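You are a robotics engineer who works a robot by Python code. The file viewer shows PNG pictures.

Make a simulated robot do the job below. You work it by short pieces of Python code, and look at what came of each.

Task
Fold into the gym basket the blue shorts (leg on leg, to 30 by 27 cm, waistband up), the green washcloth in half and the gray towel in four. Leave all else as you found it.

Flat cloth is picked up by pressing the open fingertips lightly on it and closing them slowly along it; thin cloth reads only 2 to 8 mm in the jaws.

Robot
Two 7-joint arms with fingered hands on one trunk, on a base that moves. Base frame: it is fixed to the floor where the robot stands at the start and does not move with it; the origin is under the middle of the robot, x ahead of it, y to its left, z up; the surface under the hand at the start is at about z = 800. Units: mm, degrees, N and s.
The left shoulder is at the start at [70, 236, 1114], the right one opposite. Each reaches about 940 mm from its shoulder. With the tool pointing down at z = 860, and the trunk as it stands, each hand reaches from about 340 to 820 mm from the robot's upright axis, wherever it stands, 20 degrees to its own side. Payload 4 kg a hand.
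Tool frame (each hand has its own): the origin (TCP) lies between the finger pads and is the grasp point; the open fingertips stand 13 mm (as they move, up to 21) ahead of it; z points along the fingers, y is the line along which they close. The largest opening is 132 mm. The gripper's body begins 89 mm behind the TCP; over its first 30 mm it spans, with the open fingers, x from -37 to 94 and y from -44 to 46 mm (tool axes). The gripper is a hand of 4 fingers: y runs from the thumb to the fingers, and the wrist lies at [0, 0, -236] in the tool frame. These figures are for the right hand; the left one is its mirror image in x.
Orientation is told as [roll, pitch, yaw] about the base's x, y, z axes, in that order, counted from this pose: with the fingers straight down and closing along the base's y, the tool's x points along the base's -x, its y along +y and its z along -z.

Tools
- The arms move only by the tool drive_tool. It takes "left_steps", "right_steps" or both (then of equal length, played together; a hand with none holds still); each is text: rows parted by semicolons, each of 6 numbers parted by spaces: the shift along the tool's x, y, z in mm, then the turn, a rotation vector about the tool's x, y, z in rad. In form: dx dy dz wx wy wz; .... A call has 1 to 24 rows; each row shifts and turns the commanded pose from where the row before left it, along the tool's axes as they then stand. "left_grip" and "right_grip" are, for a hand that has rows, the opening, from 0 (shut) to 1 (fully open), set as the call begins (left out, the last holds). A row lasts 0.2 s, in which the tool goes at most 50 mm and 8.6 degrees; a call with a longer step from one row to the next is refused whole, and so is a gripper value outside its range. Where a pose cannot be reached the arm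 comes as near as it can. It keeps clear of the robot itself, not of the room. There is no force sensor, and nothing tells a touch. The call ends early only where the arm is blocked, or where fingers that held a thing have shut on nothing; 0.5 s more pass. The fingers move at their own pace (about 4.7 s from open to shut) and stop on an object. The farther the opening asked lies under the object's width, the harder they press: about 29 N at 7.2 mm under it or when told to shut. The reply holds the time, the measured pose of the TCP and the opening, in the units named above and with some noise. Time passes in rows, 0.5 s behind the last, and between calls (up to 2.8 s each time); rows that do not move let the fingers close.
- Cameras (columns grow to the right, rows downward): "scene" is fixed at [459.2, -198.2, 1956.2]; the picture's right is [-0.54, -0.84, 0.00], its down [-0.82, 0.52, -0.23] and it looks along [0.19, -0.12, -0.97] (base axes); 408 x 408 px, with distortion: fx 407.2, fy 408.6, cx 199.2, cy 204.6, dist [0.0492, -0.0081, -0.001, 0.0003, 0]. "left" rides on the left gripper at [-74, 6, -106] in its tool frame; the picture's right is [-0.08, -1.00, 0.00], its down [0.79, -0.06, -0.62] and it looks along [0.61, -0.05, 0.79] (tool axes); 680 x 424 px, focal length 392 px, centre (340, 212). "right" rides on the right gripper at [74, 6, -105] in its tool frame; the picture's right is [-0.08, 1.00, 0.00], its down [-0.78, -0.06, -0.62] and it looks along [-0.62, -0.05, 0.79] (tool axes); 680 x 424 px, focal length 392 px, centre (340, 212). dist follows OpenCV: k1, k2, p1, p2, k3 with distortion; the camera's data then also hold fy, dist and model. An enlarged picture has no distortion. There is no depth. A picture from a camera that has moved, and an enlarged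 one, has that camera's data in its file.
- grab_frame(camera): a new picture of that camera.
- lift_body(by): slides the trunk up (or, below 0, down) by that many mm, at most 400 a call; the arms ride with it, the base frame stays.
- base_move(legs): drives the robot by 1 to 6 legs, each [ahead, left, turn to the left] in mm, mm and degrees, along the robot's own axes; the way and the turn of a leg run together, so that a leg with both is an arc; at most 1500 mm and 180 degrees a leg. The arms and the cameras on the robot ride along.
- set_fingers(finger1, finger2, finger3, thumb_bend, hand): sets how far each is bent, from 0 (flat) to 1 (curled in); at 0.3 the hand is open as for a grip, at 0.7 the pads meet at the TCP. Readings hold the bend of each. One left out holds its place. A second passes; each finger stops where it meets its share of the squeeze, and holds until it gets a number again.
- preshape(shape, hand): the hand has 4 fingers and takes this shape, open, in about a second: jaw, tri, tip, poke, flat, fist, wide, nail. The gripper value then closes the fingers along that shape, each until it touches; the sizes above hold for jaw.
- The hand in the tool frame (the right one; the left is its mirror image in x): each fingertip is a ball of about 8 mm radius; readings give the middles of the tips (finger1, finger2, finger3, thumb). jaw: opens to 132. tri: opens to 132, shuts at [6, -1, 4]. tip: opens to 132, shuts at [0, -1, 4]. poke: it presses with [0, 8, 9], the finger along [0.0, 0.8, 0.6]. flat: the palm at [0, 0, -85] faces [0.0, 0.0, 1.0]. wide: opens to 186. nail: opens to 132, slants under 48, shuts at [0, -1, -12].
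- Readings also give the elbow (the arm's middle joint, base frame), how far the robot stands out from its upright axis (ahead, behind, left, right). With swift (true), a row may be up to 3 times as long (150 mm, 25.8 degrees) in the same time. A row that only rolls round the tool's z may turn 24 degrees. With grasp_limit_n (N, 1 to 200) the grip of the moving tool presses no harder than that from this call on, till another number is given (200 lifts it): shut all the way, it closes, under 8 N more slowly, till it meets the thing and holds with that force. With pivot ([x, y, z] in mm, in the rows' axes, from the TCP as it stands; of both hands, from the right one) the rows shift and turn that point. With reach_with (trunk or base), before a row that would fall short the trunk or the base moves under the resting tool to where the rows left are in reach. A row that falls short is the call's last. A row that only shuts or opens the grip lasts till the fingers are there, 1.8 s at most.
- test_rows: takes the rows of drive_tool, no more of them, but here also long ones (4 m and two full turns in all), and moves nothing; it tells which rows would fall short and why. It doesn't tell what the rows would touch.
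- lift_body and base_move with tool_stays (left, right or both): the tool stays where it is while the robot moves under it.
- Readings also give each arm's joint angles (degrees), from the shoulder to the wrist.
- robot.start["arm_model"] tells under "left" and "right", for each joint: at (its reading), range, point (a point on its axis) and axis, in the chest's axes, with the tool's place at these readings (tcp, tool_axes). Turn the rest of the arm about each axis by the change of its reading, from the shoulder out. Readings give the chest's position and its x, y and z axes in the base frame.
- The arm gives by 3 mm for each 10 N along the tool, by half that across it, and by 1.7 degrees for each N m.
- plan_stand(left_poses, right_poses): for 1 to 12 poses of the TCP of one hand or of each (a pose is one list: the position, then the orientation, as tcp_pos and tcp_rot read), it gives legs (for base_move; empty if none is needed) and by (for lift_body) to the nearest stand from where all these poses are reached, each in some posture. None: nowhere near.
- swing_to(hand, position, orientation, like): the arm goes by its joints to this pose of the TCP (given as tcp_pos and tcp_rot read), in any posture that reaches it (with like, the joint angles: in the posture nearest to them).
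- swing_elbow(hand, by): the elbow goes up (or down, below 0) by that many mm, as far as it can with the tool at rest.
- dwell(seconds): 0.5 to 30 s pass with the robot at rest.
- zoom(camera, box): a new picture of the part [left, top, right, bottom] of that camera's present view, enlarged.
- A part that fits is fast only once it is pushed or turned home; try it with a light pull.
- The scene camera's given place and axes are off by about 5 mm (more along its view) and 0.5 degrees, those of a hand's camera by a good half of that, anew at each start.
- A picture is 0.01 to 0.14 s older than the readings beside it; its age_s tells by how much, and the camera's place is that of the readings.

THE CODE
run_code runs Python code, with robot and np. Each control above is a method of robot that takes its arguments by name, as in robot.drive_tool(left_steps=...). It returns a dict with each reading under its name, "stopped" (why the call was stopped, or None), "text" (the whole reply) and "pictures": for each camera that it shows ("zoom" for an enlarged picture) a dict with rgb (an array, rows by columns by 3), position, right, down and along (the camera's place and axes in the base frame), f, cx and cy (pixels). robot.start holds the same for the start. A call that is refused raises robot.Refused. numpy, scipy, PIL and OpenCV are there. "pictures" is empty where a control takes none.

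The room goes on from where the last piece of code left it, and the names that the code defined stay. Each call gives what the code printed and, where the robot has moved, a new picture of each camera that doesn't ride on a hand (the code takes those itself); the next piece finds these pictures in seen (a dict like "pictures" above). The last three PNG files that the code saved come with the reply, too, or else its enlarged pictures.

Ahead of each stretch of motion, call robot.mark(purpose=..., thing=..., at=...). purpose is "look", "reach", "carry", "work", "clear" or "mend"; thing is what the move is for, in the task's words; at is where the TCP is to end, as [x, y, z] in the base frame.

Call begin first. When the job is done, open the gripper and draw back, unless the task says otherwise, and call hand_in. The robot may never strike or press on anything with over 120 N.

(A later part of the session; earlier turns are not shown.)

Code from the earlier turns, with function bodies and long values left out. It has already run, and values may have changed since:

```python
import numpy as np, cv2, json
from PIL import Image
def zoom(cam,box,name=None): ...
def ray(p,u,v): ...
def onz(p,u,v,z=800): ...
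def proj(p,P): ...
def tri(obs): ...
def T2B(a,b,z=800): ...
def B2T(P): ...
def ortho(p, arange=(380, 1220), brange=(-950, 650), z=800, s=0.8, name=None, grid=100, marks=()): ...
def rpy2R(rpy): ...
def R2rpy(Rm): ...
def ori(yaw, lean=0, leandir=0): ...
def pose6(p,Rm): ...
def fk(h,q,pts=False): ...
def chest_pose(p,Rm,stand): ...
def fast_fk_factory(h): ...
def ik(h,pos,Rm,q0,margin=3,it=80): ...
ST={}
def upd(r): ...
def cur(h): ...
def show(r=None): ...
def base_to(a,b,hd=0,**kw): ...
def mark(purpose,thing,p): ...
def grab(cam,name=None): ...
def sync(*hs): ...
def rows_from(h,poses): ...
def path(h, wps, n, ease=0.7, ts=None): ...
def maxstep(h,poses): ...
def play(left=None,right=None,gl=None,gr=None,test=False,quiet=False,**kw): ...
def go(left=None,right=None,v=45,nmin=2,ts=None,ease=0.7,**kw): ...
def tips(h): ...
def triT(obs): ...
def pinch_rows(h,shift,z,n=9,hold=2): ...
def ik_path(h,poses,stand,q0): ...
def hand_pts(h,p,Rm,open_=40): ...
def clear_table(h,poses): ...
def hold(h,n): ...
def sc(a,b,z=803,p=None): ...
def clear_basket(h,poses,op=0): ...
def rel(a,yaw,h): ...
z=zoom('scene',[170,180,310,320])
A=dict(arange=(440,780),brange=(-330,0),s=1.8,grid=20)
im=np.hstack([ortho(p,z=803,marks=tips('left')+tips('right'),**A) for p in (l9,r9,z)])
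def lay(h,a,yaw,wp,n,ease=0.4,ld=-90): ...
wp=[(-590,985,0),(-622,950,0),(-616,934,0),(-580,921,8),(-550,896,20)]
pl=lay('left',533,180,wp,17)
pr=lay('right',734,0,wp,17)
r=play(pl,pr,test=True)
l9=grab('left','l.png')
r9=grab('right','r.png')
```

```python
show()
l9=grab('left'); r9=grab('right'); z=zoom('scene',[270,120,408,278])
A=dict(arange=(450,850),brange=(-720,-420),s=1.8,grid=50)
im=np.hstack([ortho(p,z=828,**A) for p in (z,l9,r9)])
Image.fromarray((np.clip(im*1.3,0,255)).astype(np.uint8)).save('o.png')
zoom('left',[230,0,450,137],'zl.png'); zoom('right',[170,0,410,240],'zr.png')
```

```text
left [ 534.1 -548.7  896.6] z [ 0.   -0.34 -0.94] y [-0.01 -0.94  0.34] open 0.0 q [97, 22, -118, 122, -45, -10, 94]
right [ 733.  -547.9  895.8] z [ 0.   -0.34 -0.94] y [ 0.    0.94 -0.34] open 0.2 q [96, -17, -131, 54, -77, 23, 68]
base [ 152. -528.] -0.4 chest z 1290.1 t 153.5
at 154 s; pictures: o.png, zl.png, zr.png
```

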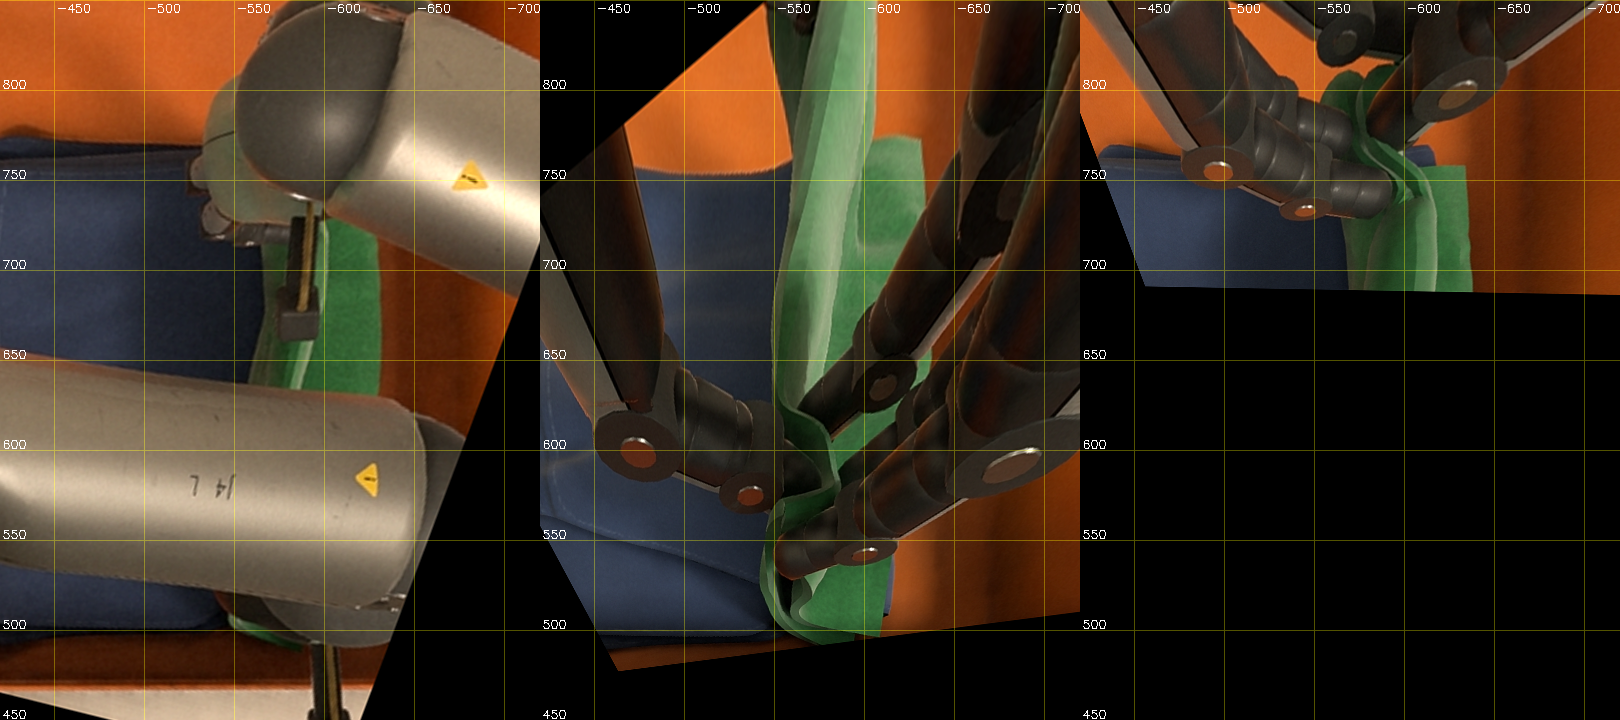

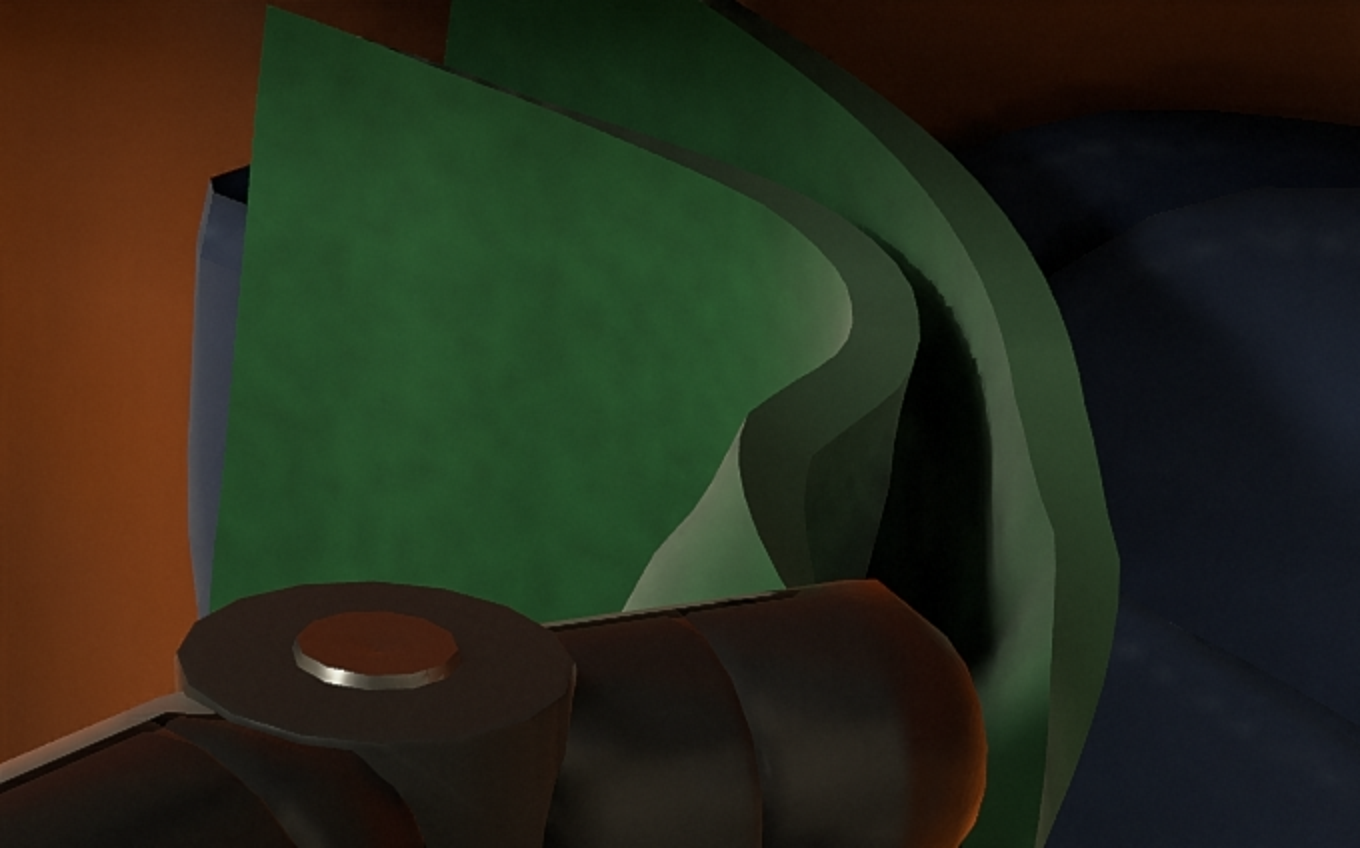

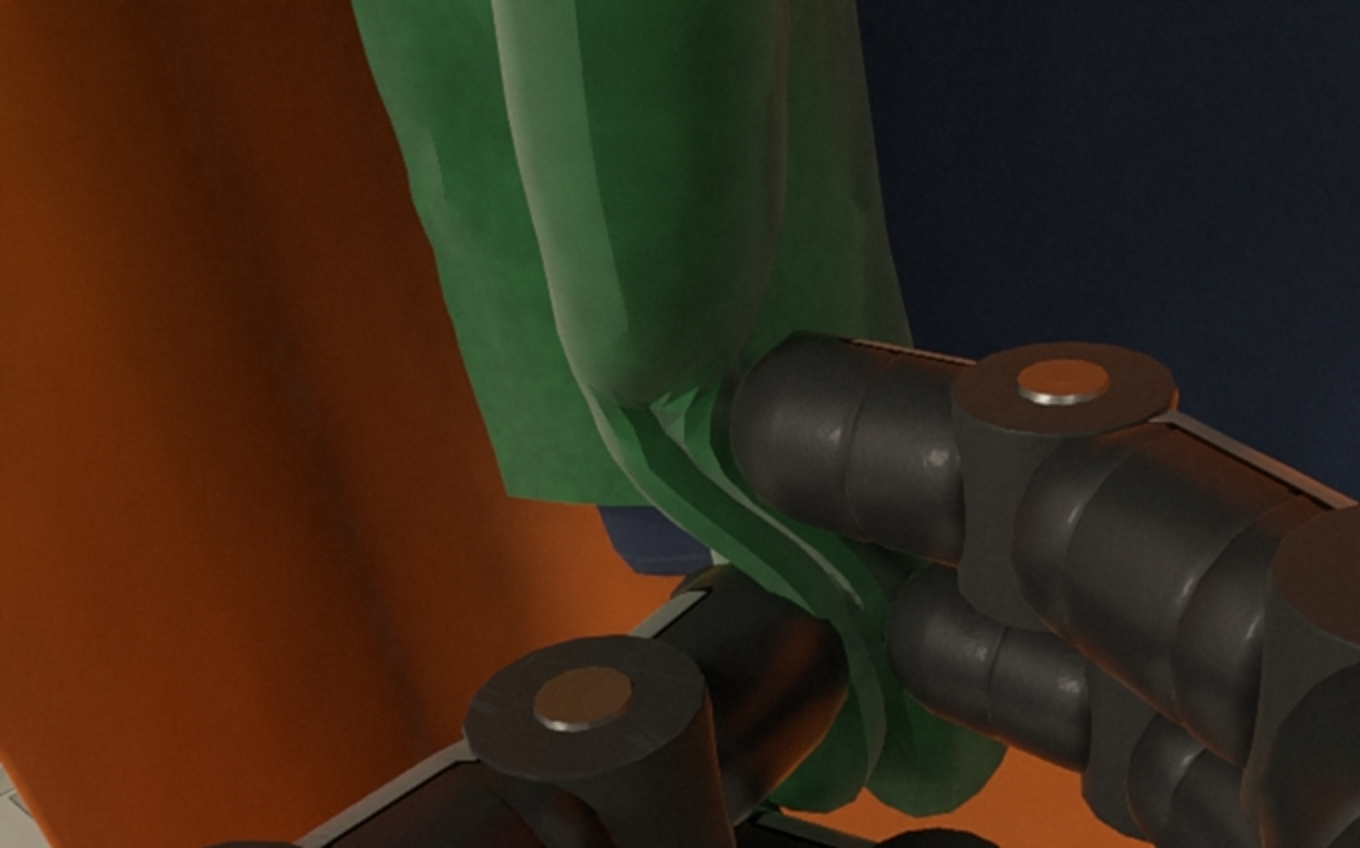

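```python
wp=[(-524,868,32),(-500,851,45)]
pl=lay('left',533,180,wp,7,0.6); pr=lay('right',733,0,wp,7,0.6)
print(clear_basket('left',pl,24),clear_basket('right',pr,24),maxstep('left',pl))
r=play(pl,pr,test=True)
for st in ((152,-528,1290),(152,-430,1290),(152,-380,1290)):
    print(st,ik_path('left',pl,st,ST['left_joint angles']),ik_path('right',pr,st,ST['right_joint angles']))
```

```text
11 50 (np.float64(13.464858116834424), np.float64(4.766385437916145))
TEST right hand would fall short: row 2, 3, 4, 5, 6, 7 (row 2: joint 2, 5 at its end (1 is at the shoulder); short by 8.0 mm and 2.0 degrees; no clear posture reaches the last pose from here; it does with the base 0.0 mm ahead and 300.0 to the left; with reach_with the robot looks for a place from which the rows are in reach)
left fingertips at the last pose, as now bent (base frame): [[327.0, -630.0, 847.0], [343.0, -654.0, 855.0], [368.0, -651.0, 848.0], [348.0, -639.0, 843.0]]
right fingertips at the last pose, as now bent (base frame): [[514.0, -701.0, 849.0], [538.0, -703.0, 840.0], [556.0, -721.0, 862.0], [534.0, -714.0, 856.0]]
(152, -528, 1290) (0, [81, 47, -125, 118, -15, -1, 57]) (158, [91, -21, -136, 57, -82, 14, 74])
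(152, -430, 1290) (0, [79, 31, -122, 114, -14, -8, 66]) (83, [90, -21, -145, 54, -82, 18, 70])
(152, -380, 1290) (0, [78, 23, -120, 110, -15, -11, 71]) (53, [89, -19, -145, 55, -82, 16, 70])
at 154 s; pictures: scene
```

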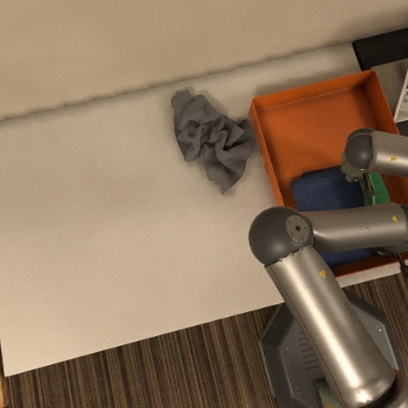

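```python
for lean in (20,28,36):
    wp=[(-524,868,(20+lean)/2),(-500,849,lean)]
    pl=lay('left',533,180,wp,7,0.6); pr=lay('right',733,0,wp,7,0.6)
    for st in ((152,-528,1290),(152,-430,1290),(152,-380,1290),(190,-380,1290),(190,-340,1290)):
        print(lean,st,ik_path('left',pl,st,ST['left_joint angles']),ik_path('right',pr,st,ST['right_joint angles']))
```

```text
20 (152, -528, 1290) (0, [92, 28, -124, 120, -40, -12, 83]) (29, [84, -21, -123, 39, -82, 11, 61])
20 (152, -430, 1290) (0, [90, 12, -120, 111, -42, -11, 93]) (0, [92, -11, -133, 56, -73, 18, 68])
20 (152, -380, 1290) (0, [89, 5, -117, 105, -44, -10, 96]) (0, [94, -3, -133, 65, -71, 14, 68])
20 (190, -380, 1290) (0, [88, 4, -117, 110, -45, -15, 100]) (0, [95, 1, -129, 76, -73, 9, 74])
20 (190, -340, 1290) (0, [87, -2, -115, 104, -46, -13, 102]) (0, [96, 6, -130, 80, -71, 7, 73])
28 (152, -528, 1290) (0, [89, 36, -125, 121, -31, -11, 73]) (68, [87, -21, -128, 46, -82, 12, 67])
28 (152, -430, 1290) (0, [87, 19, -120, 113, -33, -13, 85]) (0, [87, -21, -141, 43, -79, 23, 63])
28 (152, -380, 1290) (0, [86, 11, -118, 108, -35, -13, 89]) (0, [91, -12, -138, 55, -77, 17, 66])
28 (190, -380, 1290) (0, [86, 11, -119, 113, -35, -18, 92]) (0, [93, -7, -133, 68, -78, 11, 74])
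28 (190, -340, 1290) (0, [85, 4, -117, 108, -37, -17, 94]) (0, [94, -1, -133, 74, -77, 8, 73])
36 (152, -528, 1290) (0, [86, 42, -125, 120, -23, -7, 65]) (109, [89, -21, -132, 52, -82, 13, 71])
36 (152, -430, 1290) (0, [84, 25, -121, 114, -24, -12, 75]) (36, [88, -21, -141, 47, -82, 19, 66])
36 (152, -380, 1290) (0, [83, 17, -119, 110, -25, -13, 80]) (4, [86, -20, -145, 44, -82, 20, 62])
36 (190, -380, 1290) (0, [82, 17, -120, 115, -25, -19, 82]) (0, [90, -16, -140, 59, -82, 16, 72])
36 (190, -340, 1290) (0, [81, 11, -118, 110, -26, -19, 85]) (0, [91, -9, -137, 65, -82, 11, 72])
at 154 s; pictures: none, as the robot has not moved
```

```python
mark('carry','green washcloth',(733,-500,848))
base_to(190,-365,-0.3,tool_stays='both'); sync()
for lean in (35,30,24):
    wp=[(-524,867,(20+lean)/2),(-500,848,lean)]
    pl=lay('left',533,180,wp,6,0.6); pr=lay('right',733,0,wp,6,0.6)
    r=play(pl,pr,test=True)
    if 'every row' in r['text']:
        play(pl,pr); break
l9=grab('left','l.png'); r9=grab('right','r.png')
zoom('scene',[250,120,408,278],'z.png');
```

```text
left [ 534.9 -551.5  896. ] z [ 0.01 -0.34 -0.94] y [-0.   -0.94  0.34] open 0.0 q [92, -6, -112, 104, -50, -10, 107]
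right [ 732.7 -551.   895.1] z [-0.   -0.34 -0.94] y [-0.    0.94 -0.34] open 0.2 q [102, 11, -130, 88, -72, 8, 74]
base [ 188. -365.] 0.0 chest z 1299.2 t 157.6
TEST every row is in reach
left fingertips at the last pose, as now bent (base frame): [[327.0, -629.0, 845.0], [343.0, -654.0, 849.0], [369.0, -650.0, 845.0], [349.0, -636.0, 840.0]]
right fingertips at the last pose, as now bent (base frame): [[515.0, -700.0, 846.0], [539.0, -700.0, 838.0], [556.0, -722.0, 857.0], [534.0, -714.0, 852.0]]
left [ 534.9 -499.3  848.9] z [ 0.01 -0.57 -0.82] y [-0.   -0.82  0.57] open 0.0 q [82, 14, -120, 113, -26, -20, 83]
right [ 731.3 -497.5  847.9] z [-0.   -0.57 -0.82] y [ 0.    0.82 -0.57] open 0.2 q [90, -12, -137, 63, -82, 12, 73]
base [ 188. -365.] 0.0 chest z 1299.3 t 159.3
  meas-cmd {'left': [1.9, 0.7, 0.9], 'right': [-1.7, 2.5, -0.1]}
at 159 s; pictures: scene, l.png, r.png, z.png
```

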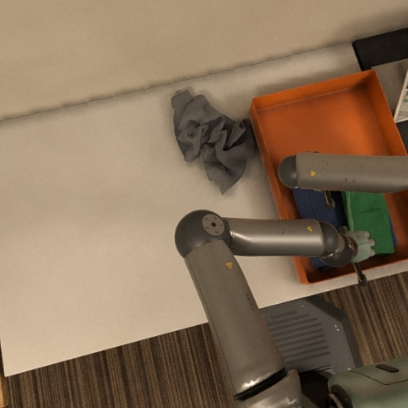

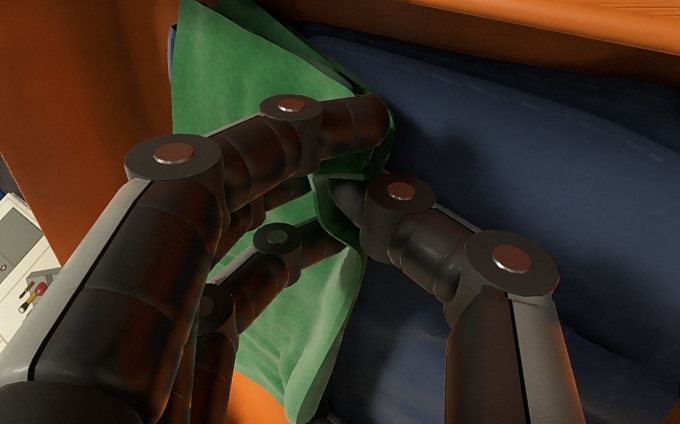

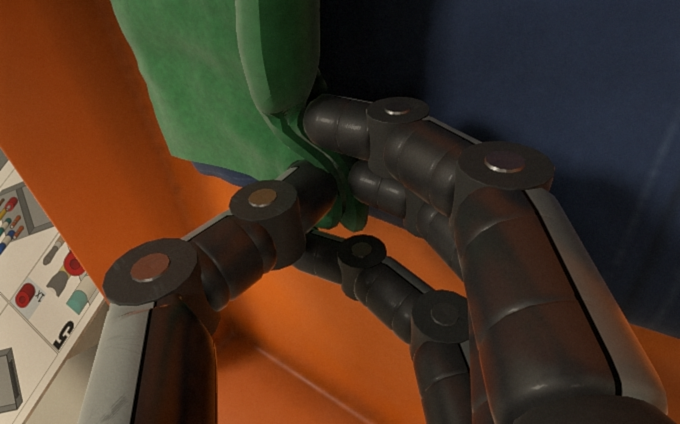

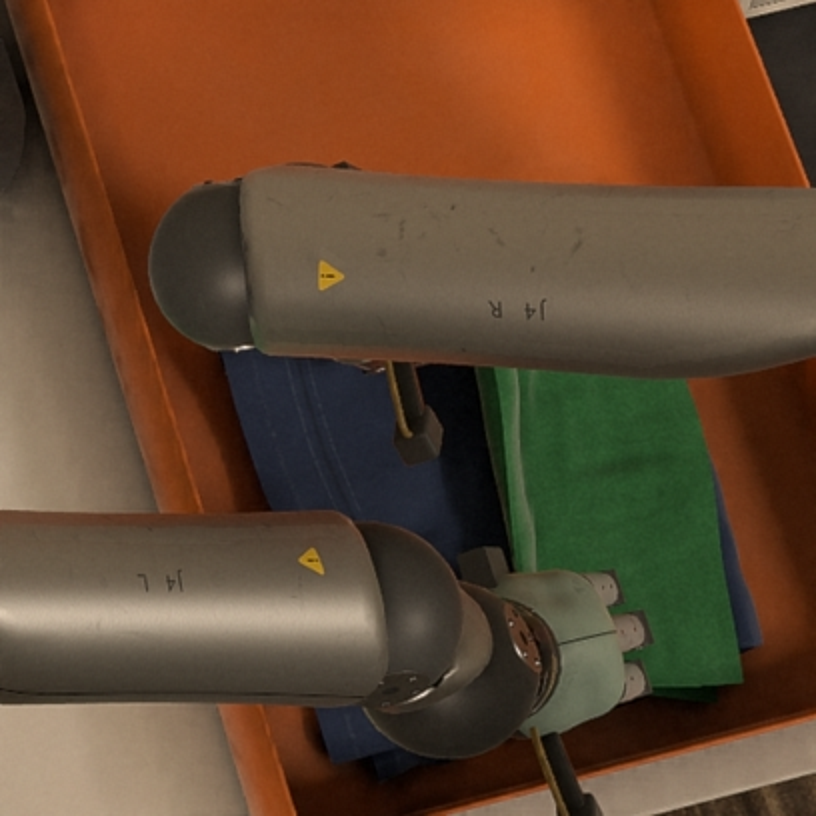

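```python
def rel2(a,yaw,h):
    return hold(h,3)+path(h,[((a,-488,851),ori(yaw,26,-90)),((a,-455,853),ori(yaw,10,-90)),((a,-435,890),ori(yaw,0)),((a,-420,960),ori(yaw,0))],12,0.4)
pl=rel2(533,180,'left'); pr=rel2(733,0,'right')
print(clear_basket('left',pl,28),clear_basket('right',pr,28),maxstep('left',pl))
r=play(pl,pr,test=True)
if 'every row' in r['text']:
    mark('clear','green washcloth',(733,-420,960)); play(pl,pr,gl=28,gr=28)
l9=grab('left','l.png'); r9=grab('right','r.png')
zoom('scene',[250,120,408,278],'z.png');
```

```text
20 58 (np.float64(23.038074372422777), np.float64(4.817798840090928))
TEST every row is in reach
left fingertips at the last pose, as now bent (base frame): [[353.0, -552.0, 961.0], [369.0, -577.0, 954.0], [395.0, -572.0, 957.0], [375.0, -558.0, 958.0]]
right fingertips at the last pose, as now bent (base frame): [[541.0, -623.0, 957.0], [566.0, -620.0, 955.0], [580.0, -650.0, 962.0], [559.0, -638.0, 958.0]]
left [ 532.4 -418.4  959.4] z [-0. -0. -1.] y [ 0. -1.  0.] open 29.5 q [104, 0, -107, 117, -69, 5, 116]
right [ 733.1 -419.5  960.2] z [ 0. -0. -1.] y [-0.  1. -0.] open 29.0 q [105, 13, -116, 91, -67, 14, 77]
base [ 188. -365.] 0.0 chest z 1298.3 t 164.2
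  meas-cmd {'left': [-0.6, 1.6, -0.6], 'right': [0.1, 0.5, 0.2]}
at 164 s; pictures: scene, l.png, r.png, z.png
```

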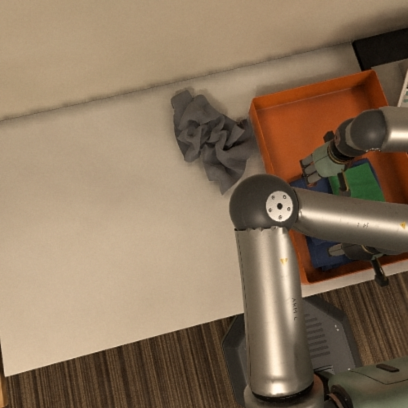

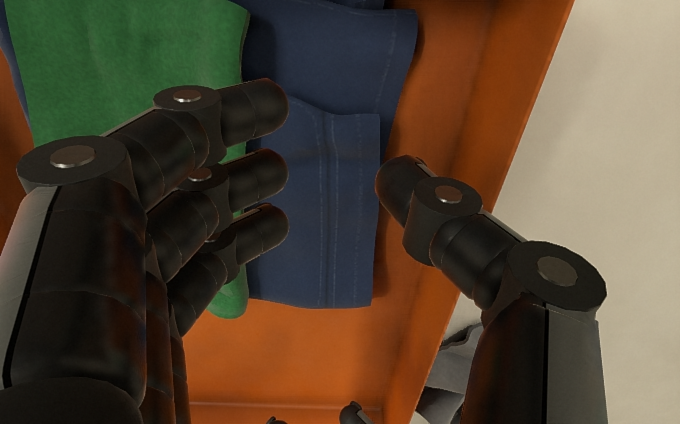

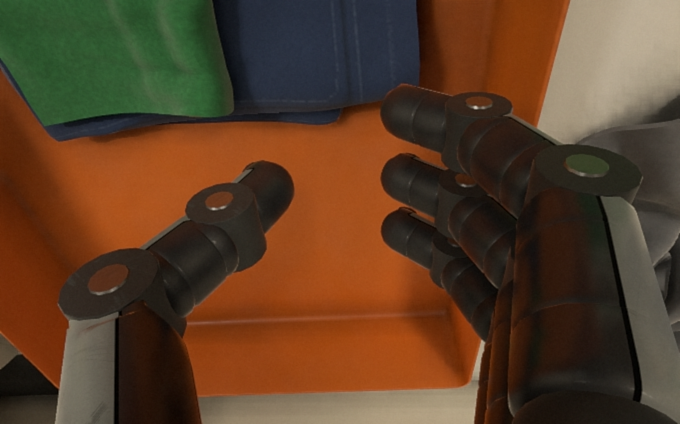

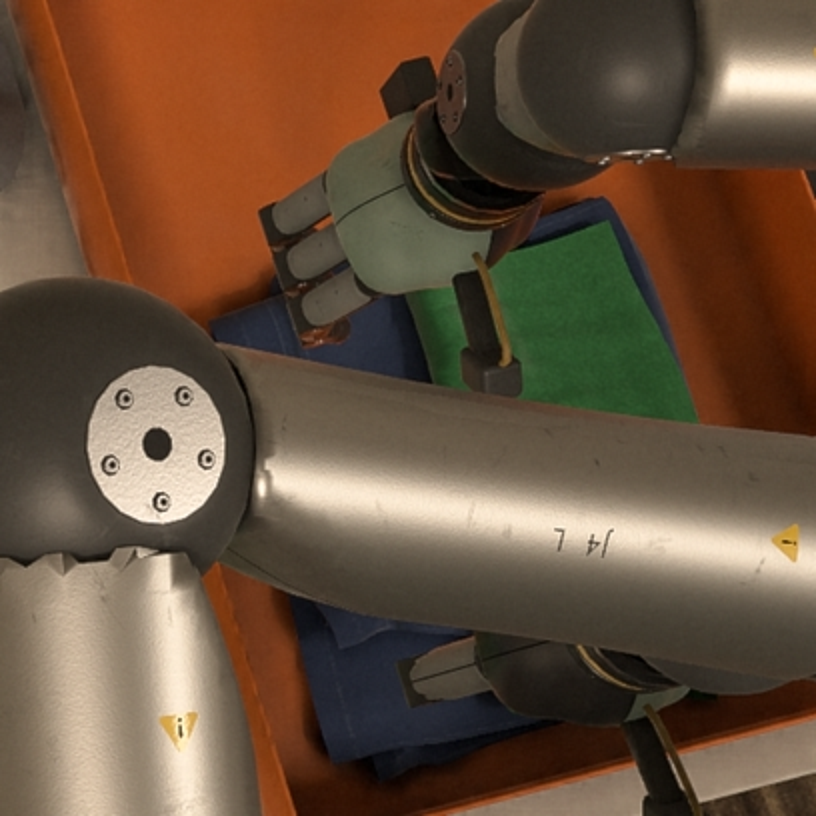

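```python
def zsave(cam,box,name,gain=1.6,k=2):
    p=robot.zoom(camera=cam,box=box)['pictures']['zoom']
    im=np.clip(p['rgb'].astype(float)*gain,0,255).astype(np.uint8)
    Image.fromarray(im).resize((im.shape[1]*k,im.shape[0]*k),Image.BICUBIC).save(name); return p
t1=zsave('scene',[158,82,274,198],'t1.png',1.6,3)
t2=zsave('scene',[162,84,232,154],'t2.png',1.7)
t3=zsave('scene',[194,108,264,178],'t3.png',1.7)
```

```text
at 164 s; pictures: t1.png, t2.png, t3.png
```

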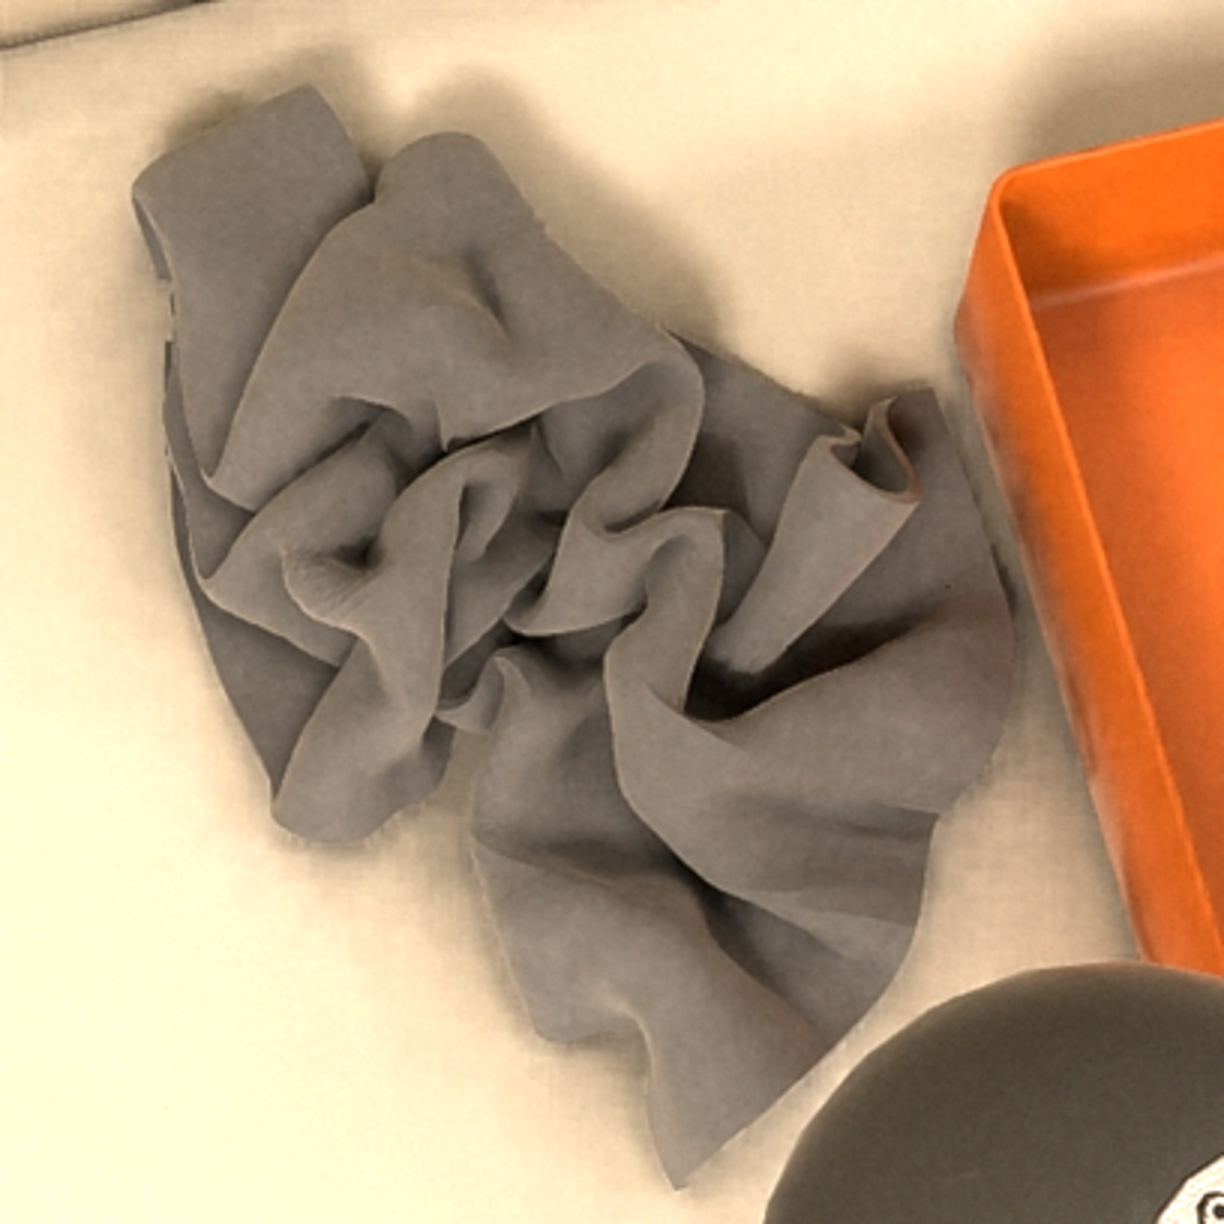

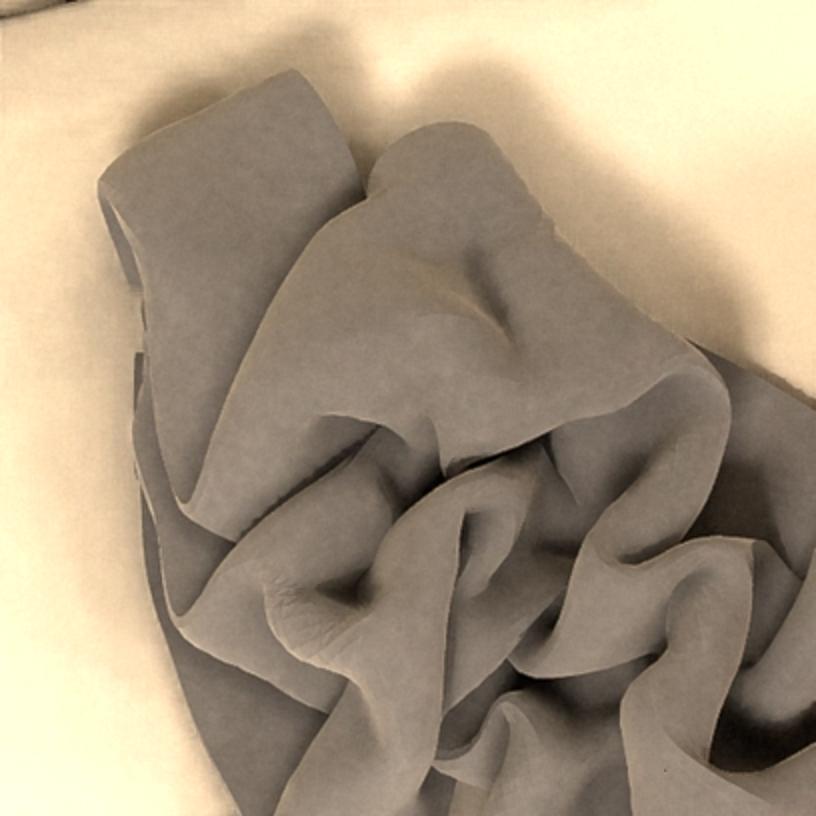

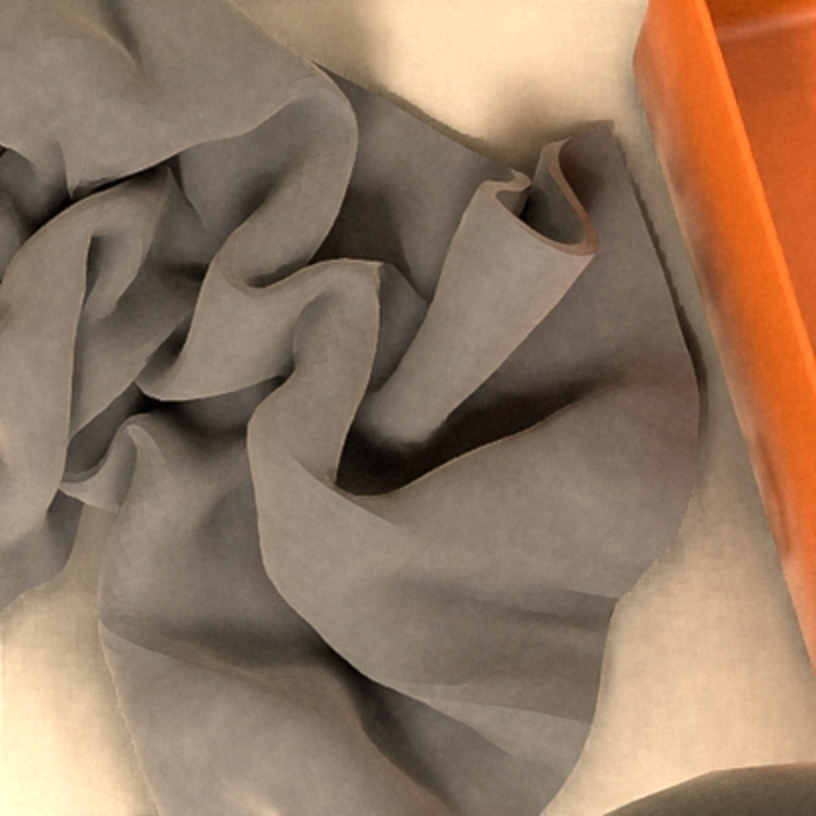

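```python
pts=[(680,1188),(790,1085),(905,960),(935,820),(1012,660),(930,388),(650,1040),(545,1040),(480,860)]
for u,v in pts: print((u,v),B2T(onz(t1,u/3,v/3,805)).round())
mark('reach','gray towel',(800,-185,880))
base_to(150,-90,0)
for h in ('left','right'): upd(robot.preshape(shape='tip',hand=h))
sync()
pl=path('left',[((640,-130,950),ori(150)),((795,-183,895),ori(122))],16); pr=path('right',[((720,-290,985),ori(35)),((730,-400,990),ori(70))],16)
print(maxstep('left',pl),maxstep('right',pr),clear_basket('left',pl,60))
r=play(pl,pr,test=True)
if 'every row' in r['text']: play(pl,pr,gl=36,gr=36)
l9=grab('left','l.png'); r9=grab('right','r.png')
ortho(l9,arange=(720,920),brange=(-300,-100),z=805,s=4,grid=20,marks=tips('left'),name='o.png');
```

```text
(680, 1188) [ 770. -180.  805.]
(790, 1085) [ 791. -217.  805.]
(905, 960) [ 819. -257.  805.]
(935, 820) [ 857. -276.  805.]
(1012, 660) [ 897. -310.  805.]
(930, 388) [ 984. -310.  805.]
(650, 1040) [ 813. -182.  805.]
(545, 1040) [ 820. -154.  805.]
(480, 860) [ 876. -149.  805.]
left [ 493.6 -134.9  959.6] z [-0.  0. -1.] y [-0. -1. -0.] open 29.5 q [104, 0, -107, 117, -69, 5, 116]
right [ 694.6 -136.5  959.8] z [ 0. -0. -1.] y [ 0.  1. -0.] open 29.0 q [105, 13, -116, 91, -67, 14, 77]
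base [150. -79.] -0.3 chest z 1298.3 t 166.7
(np.float64(27.36223217211621), np.float64(5.1864616993042745)) (np.float64(24.40984829957821), np.float64(6.1096507489995595)) 79
TEST left hand would fall short: row 15, 16 (row 15: joint 2 at its end (1 is at the shoulder); short by 13.0 mm and 2.0 degrees; no clear posture reaches the last pose from here; it does with the base 0.0 mm ahead and -100.0 to the left; with reach_with the robot looks for a place from which the rows are in reach)
left fingertips at the last pose, as now bent (base frame): [[592.0, -427.0, 908.0], [624.0, -443.0, 891.0], [602.0, -472.0, 908.0], [770.0, -408.0, 892.0]]
right fingertips at the last pose, as now bent (base frame): [[474.0, -568.0, 999.0], [508.0, -565.0, 984.0], [503.0, -532.0, 999.0], [621.0, -655.0, 986.0]]
at 168 s; pictures: scene, l.png, r.png, o.png
```

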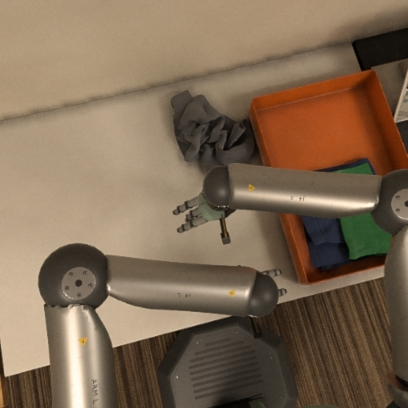

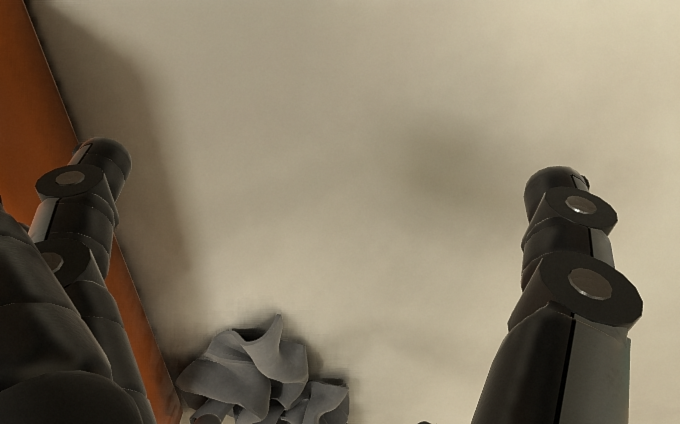

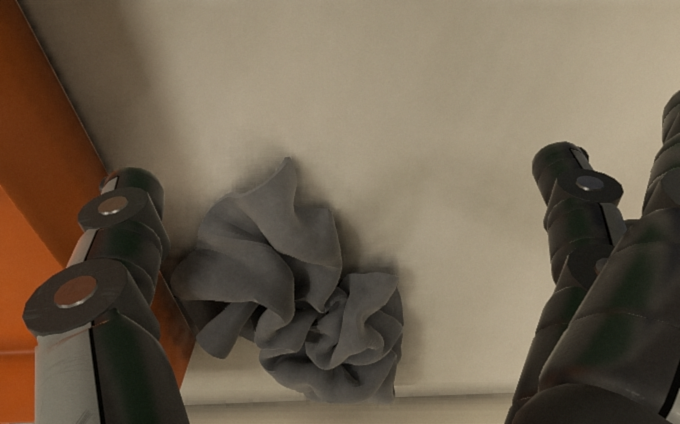

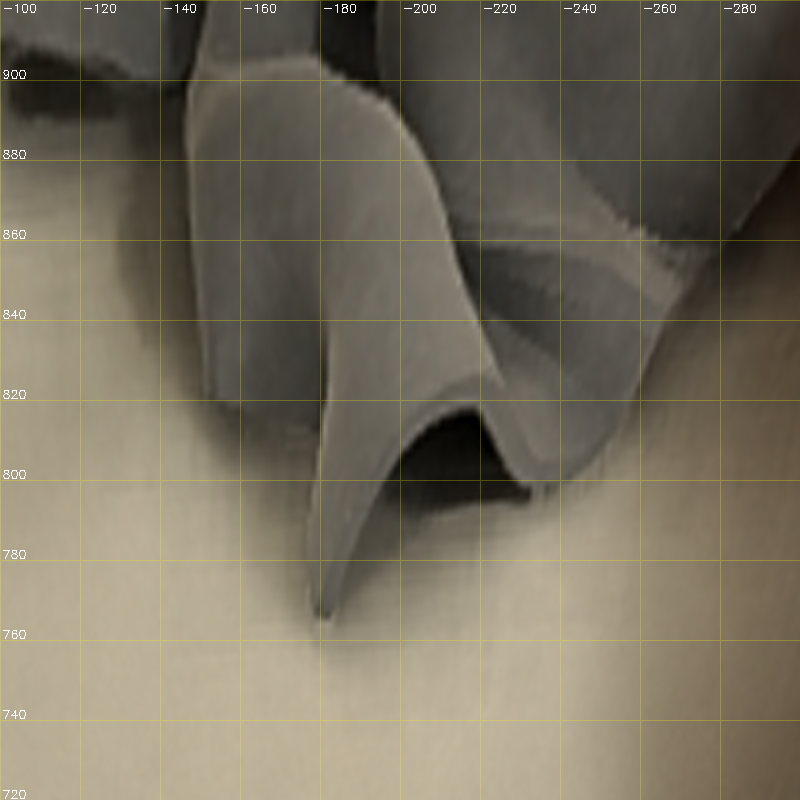

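```python
zr=zsave('right',[200,140,360,280],'zr.png',1.6)
zl=zsave('left',[200,295,330,395],'zl.png',1.6)
zr2=zsave('right',[150,240,420,410],'zr2.png',1.6)
```

```text
at 168 s; pictures: zr.png, zl.png, zr2.png
```

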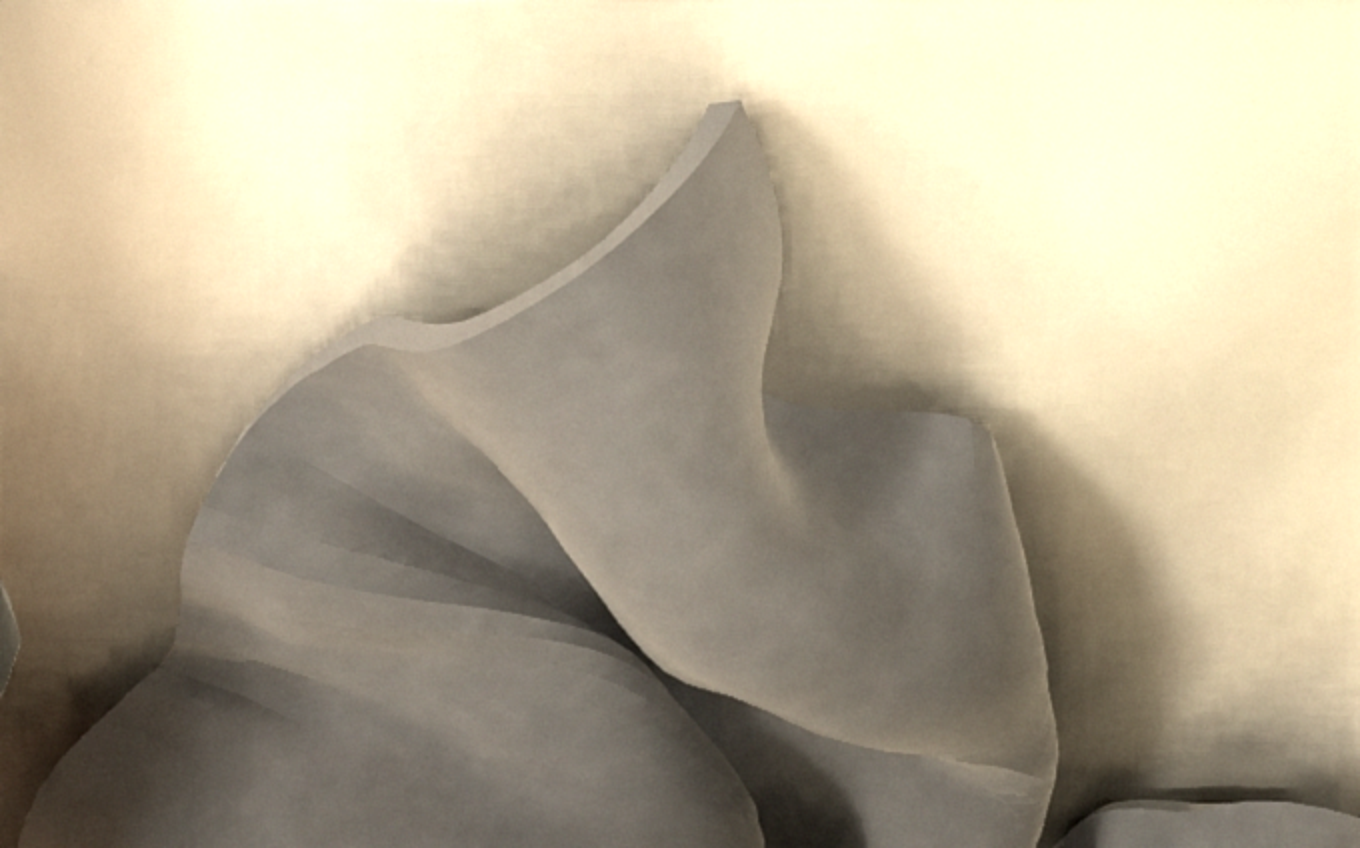

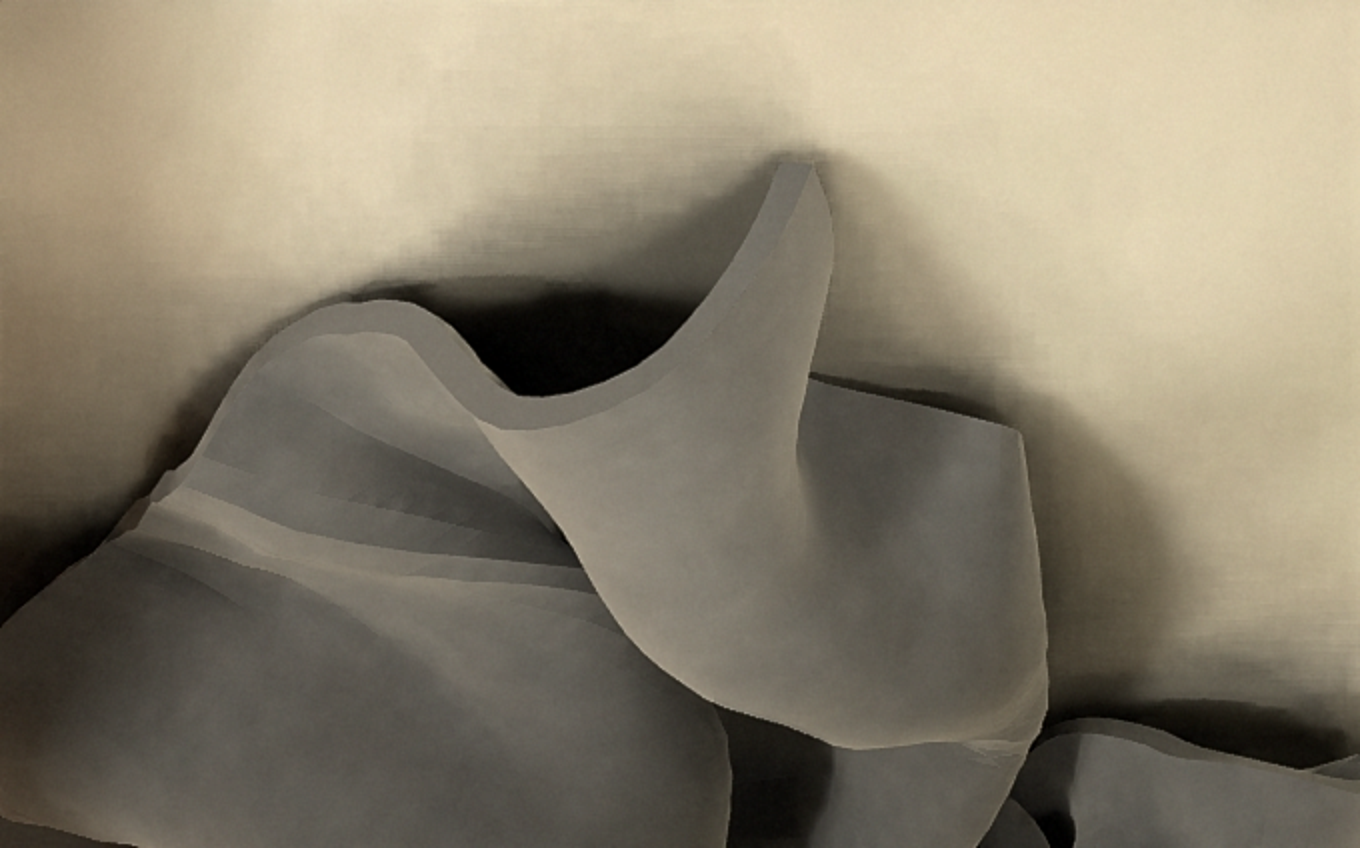

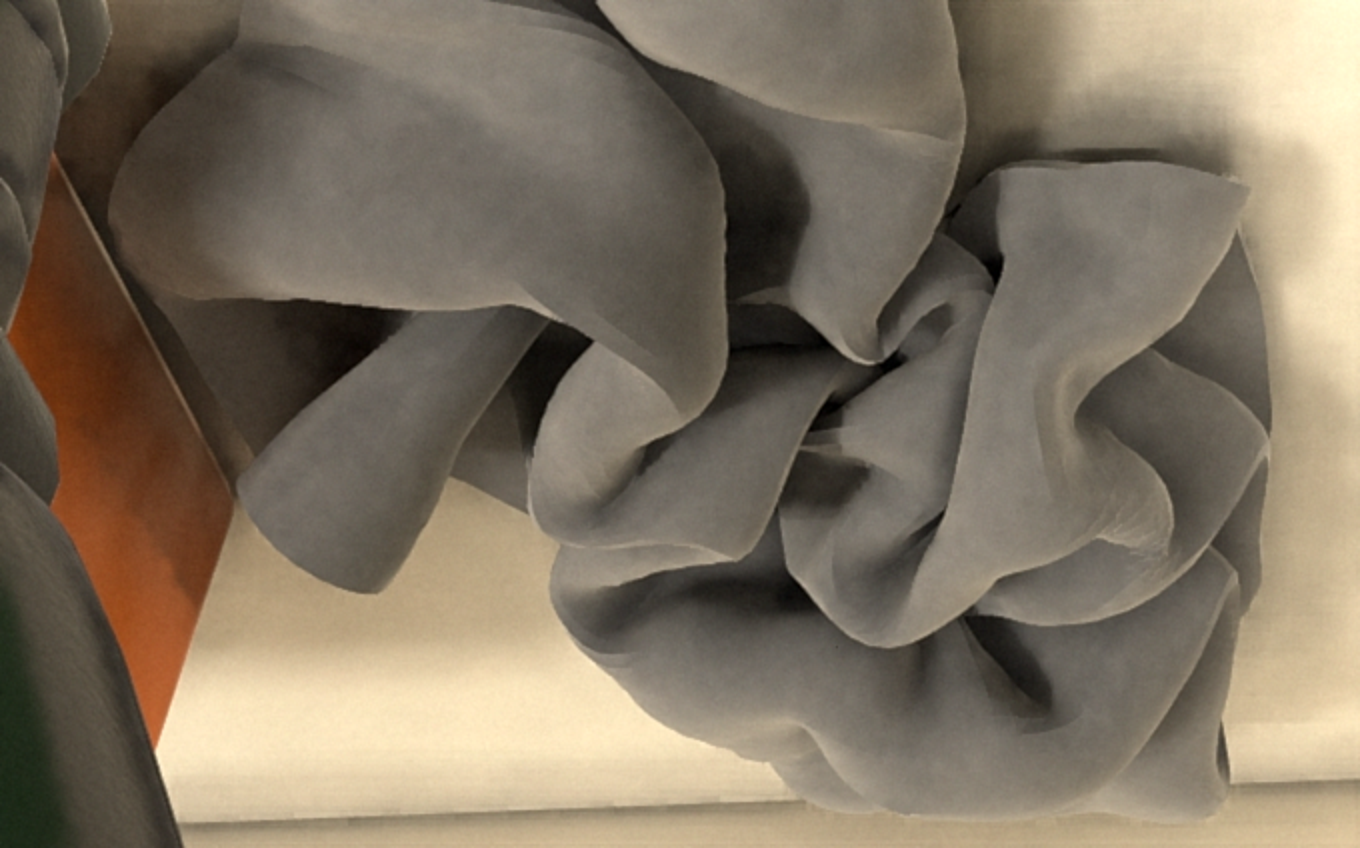

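```python
mark('reach','gray towel',(798,-190,860))
base_to(205,-125,0); sync()
pl=path('left',[((680,-175,945),ori(125)),((797,-189,868),ori(77))],18); pr=path('right',[((770,-310,985),ori(50)),((770,-400,985),ori(100))],18)
print(maxstep('left',pl),maxstep('right',pr),clear_basket('left',pl,60))
r=play(pl,pr,test=True)
if 'every row' in r['text']: play(pl,pr,gl=34,gr=36)
l9=grab('left','l.png'); r9=grab('right','r.png')
ortho(l9,arange=(720,920),brange=(-300,-100),z=808,s=4,grid=20,marks=tips('left'),name='o.png');
```

```text
left [ 549.9 -180.3  959.3] z [-0.  0. -1.] y [ 0. -1. -0.] open 131.6 q [104, 0, -107, 117, -69, 5, 116]
right [ 750.9 -180.8  959. ] z [ 0.  0. -1.] y [-0.  1.  0.] open 132.0 q [105, 13, -116, 91, -67, 14, 77]
base [ 210. -126.] 0.1 chest z 1298.4 t 170.1
(np.float64(20.807815682005746), np.float64(7.984434021026458)) (np.float64(18.446097333783307), np.float64(7.744352885009244)) 84
TEST every row is in reach
left fingertips at the last pose, as now bent (base frame): [[621.0, -359.0, 881.0], [633.0, -393.0, 864.0], [597.0, -398.0, 881.0], [761.0, -472.0, 865.0]]
right fingertips at the last pose, as now bent (base frame): [[498.0, -631.0, 998.0], [530.0, -612.0, 981.0], [506.0, -585.0, 998.0], [678.0, -634.0, 982.0]]
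left [ 796.5 -189.7  868.2] z [-0.  0. -1.] y [-0.97  0.22  0.  ] open 34.8 q [95, -13, -128, 57, -58, 24, -28]
right [ 769.1 -399.3  985.2] z [ 0.  0. -1.] y [-0.98 -0.17 -0.  ] open 37.4 q [114, 39, -126, 96, -68, 16, -46]
base [ 210. -125.] 0.1 chest z 1288.7 t 174.3
  meas-cmd {'left': [-0.5, -0.7, 0.2], 'right': [-0.9, 0.7, 0.2]}
at 174 s; pictures: scene, l.png, r.png, o.png
```

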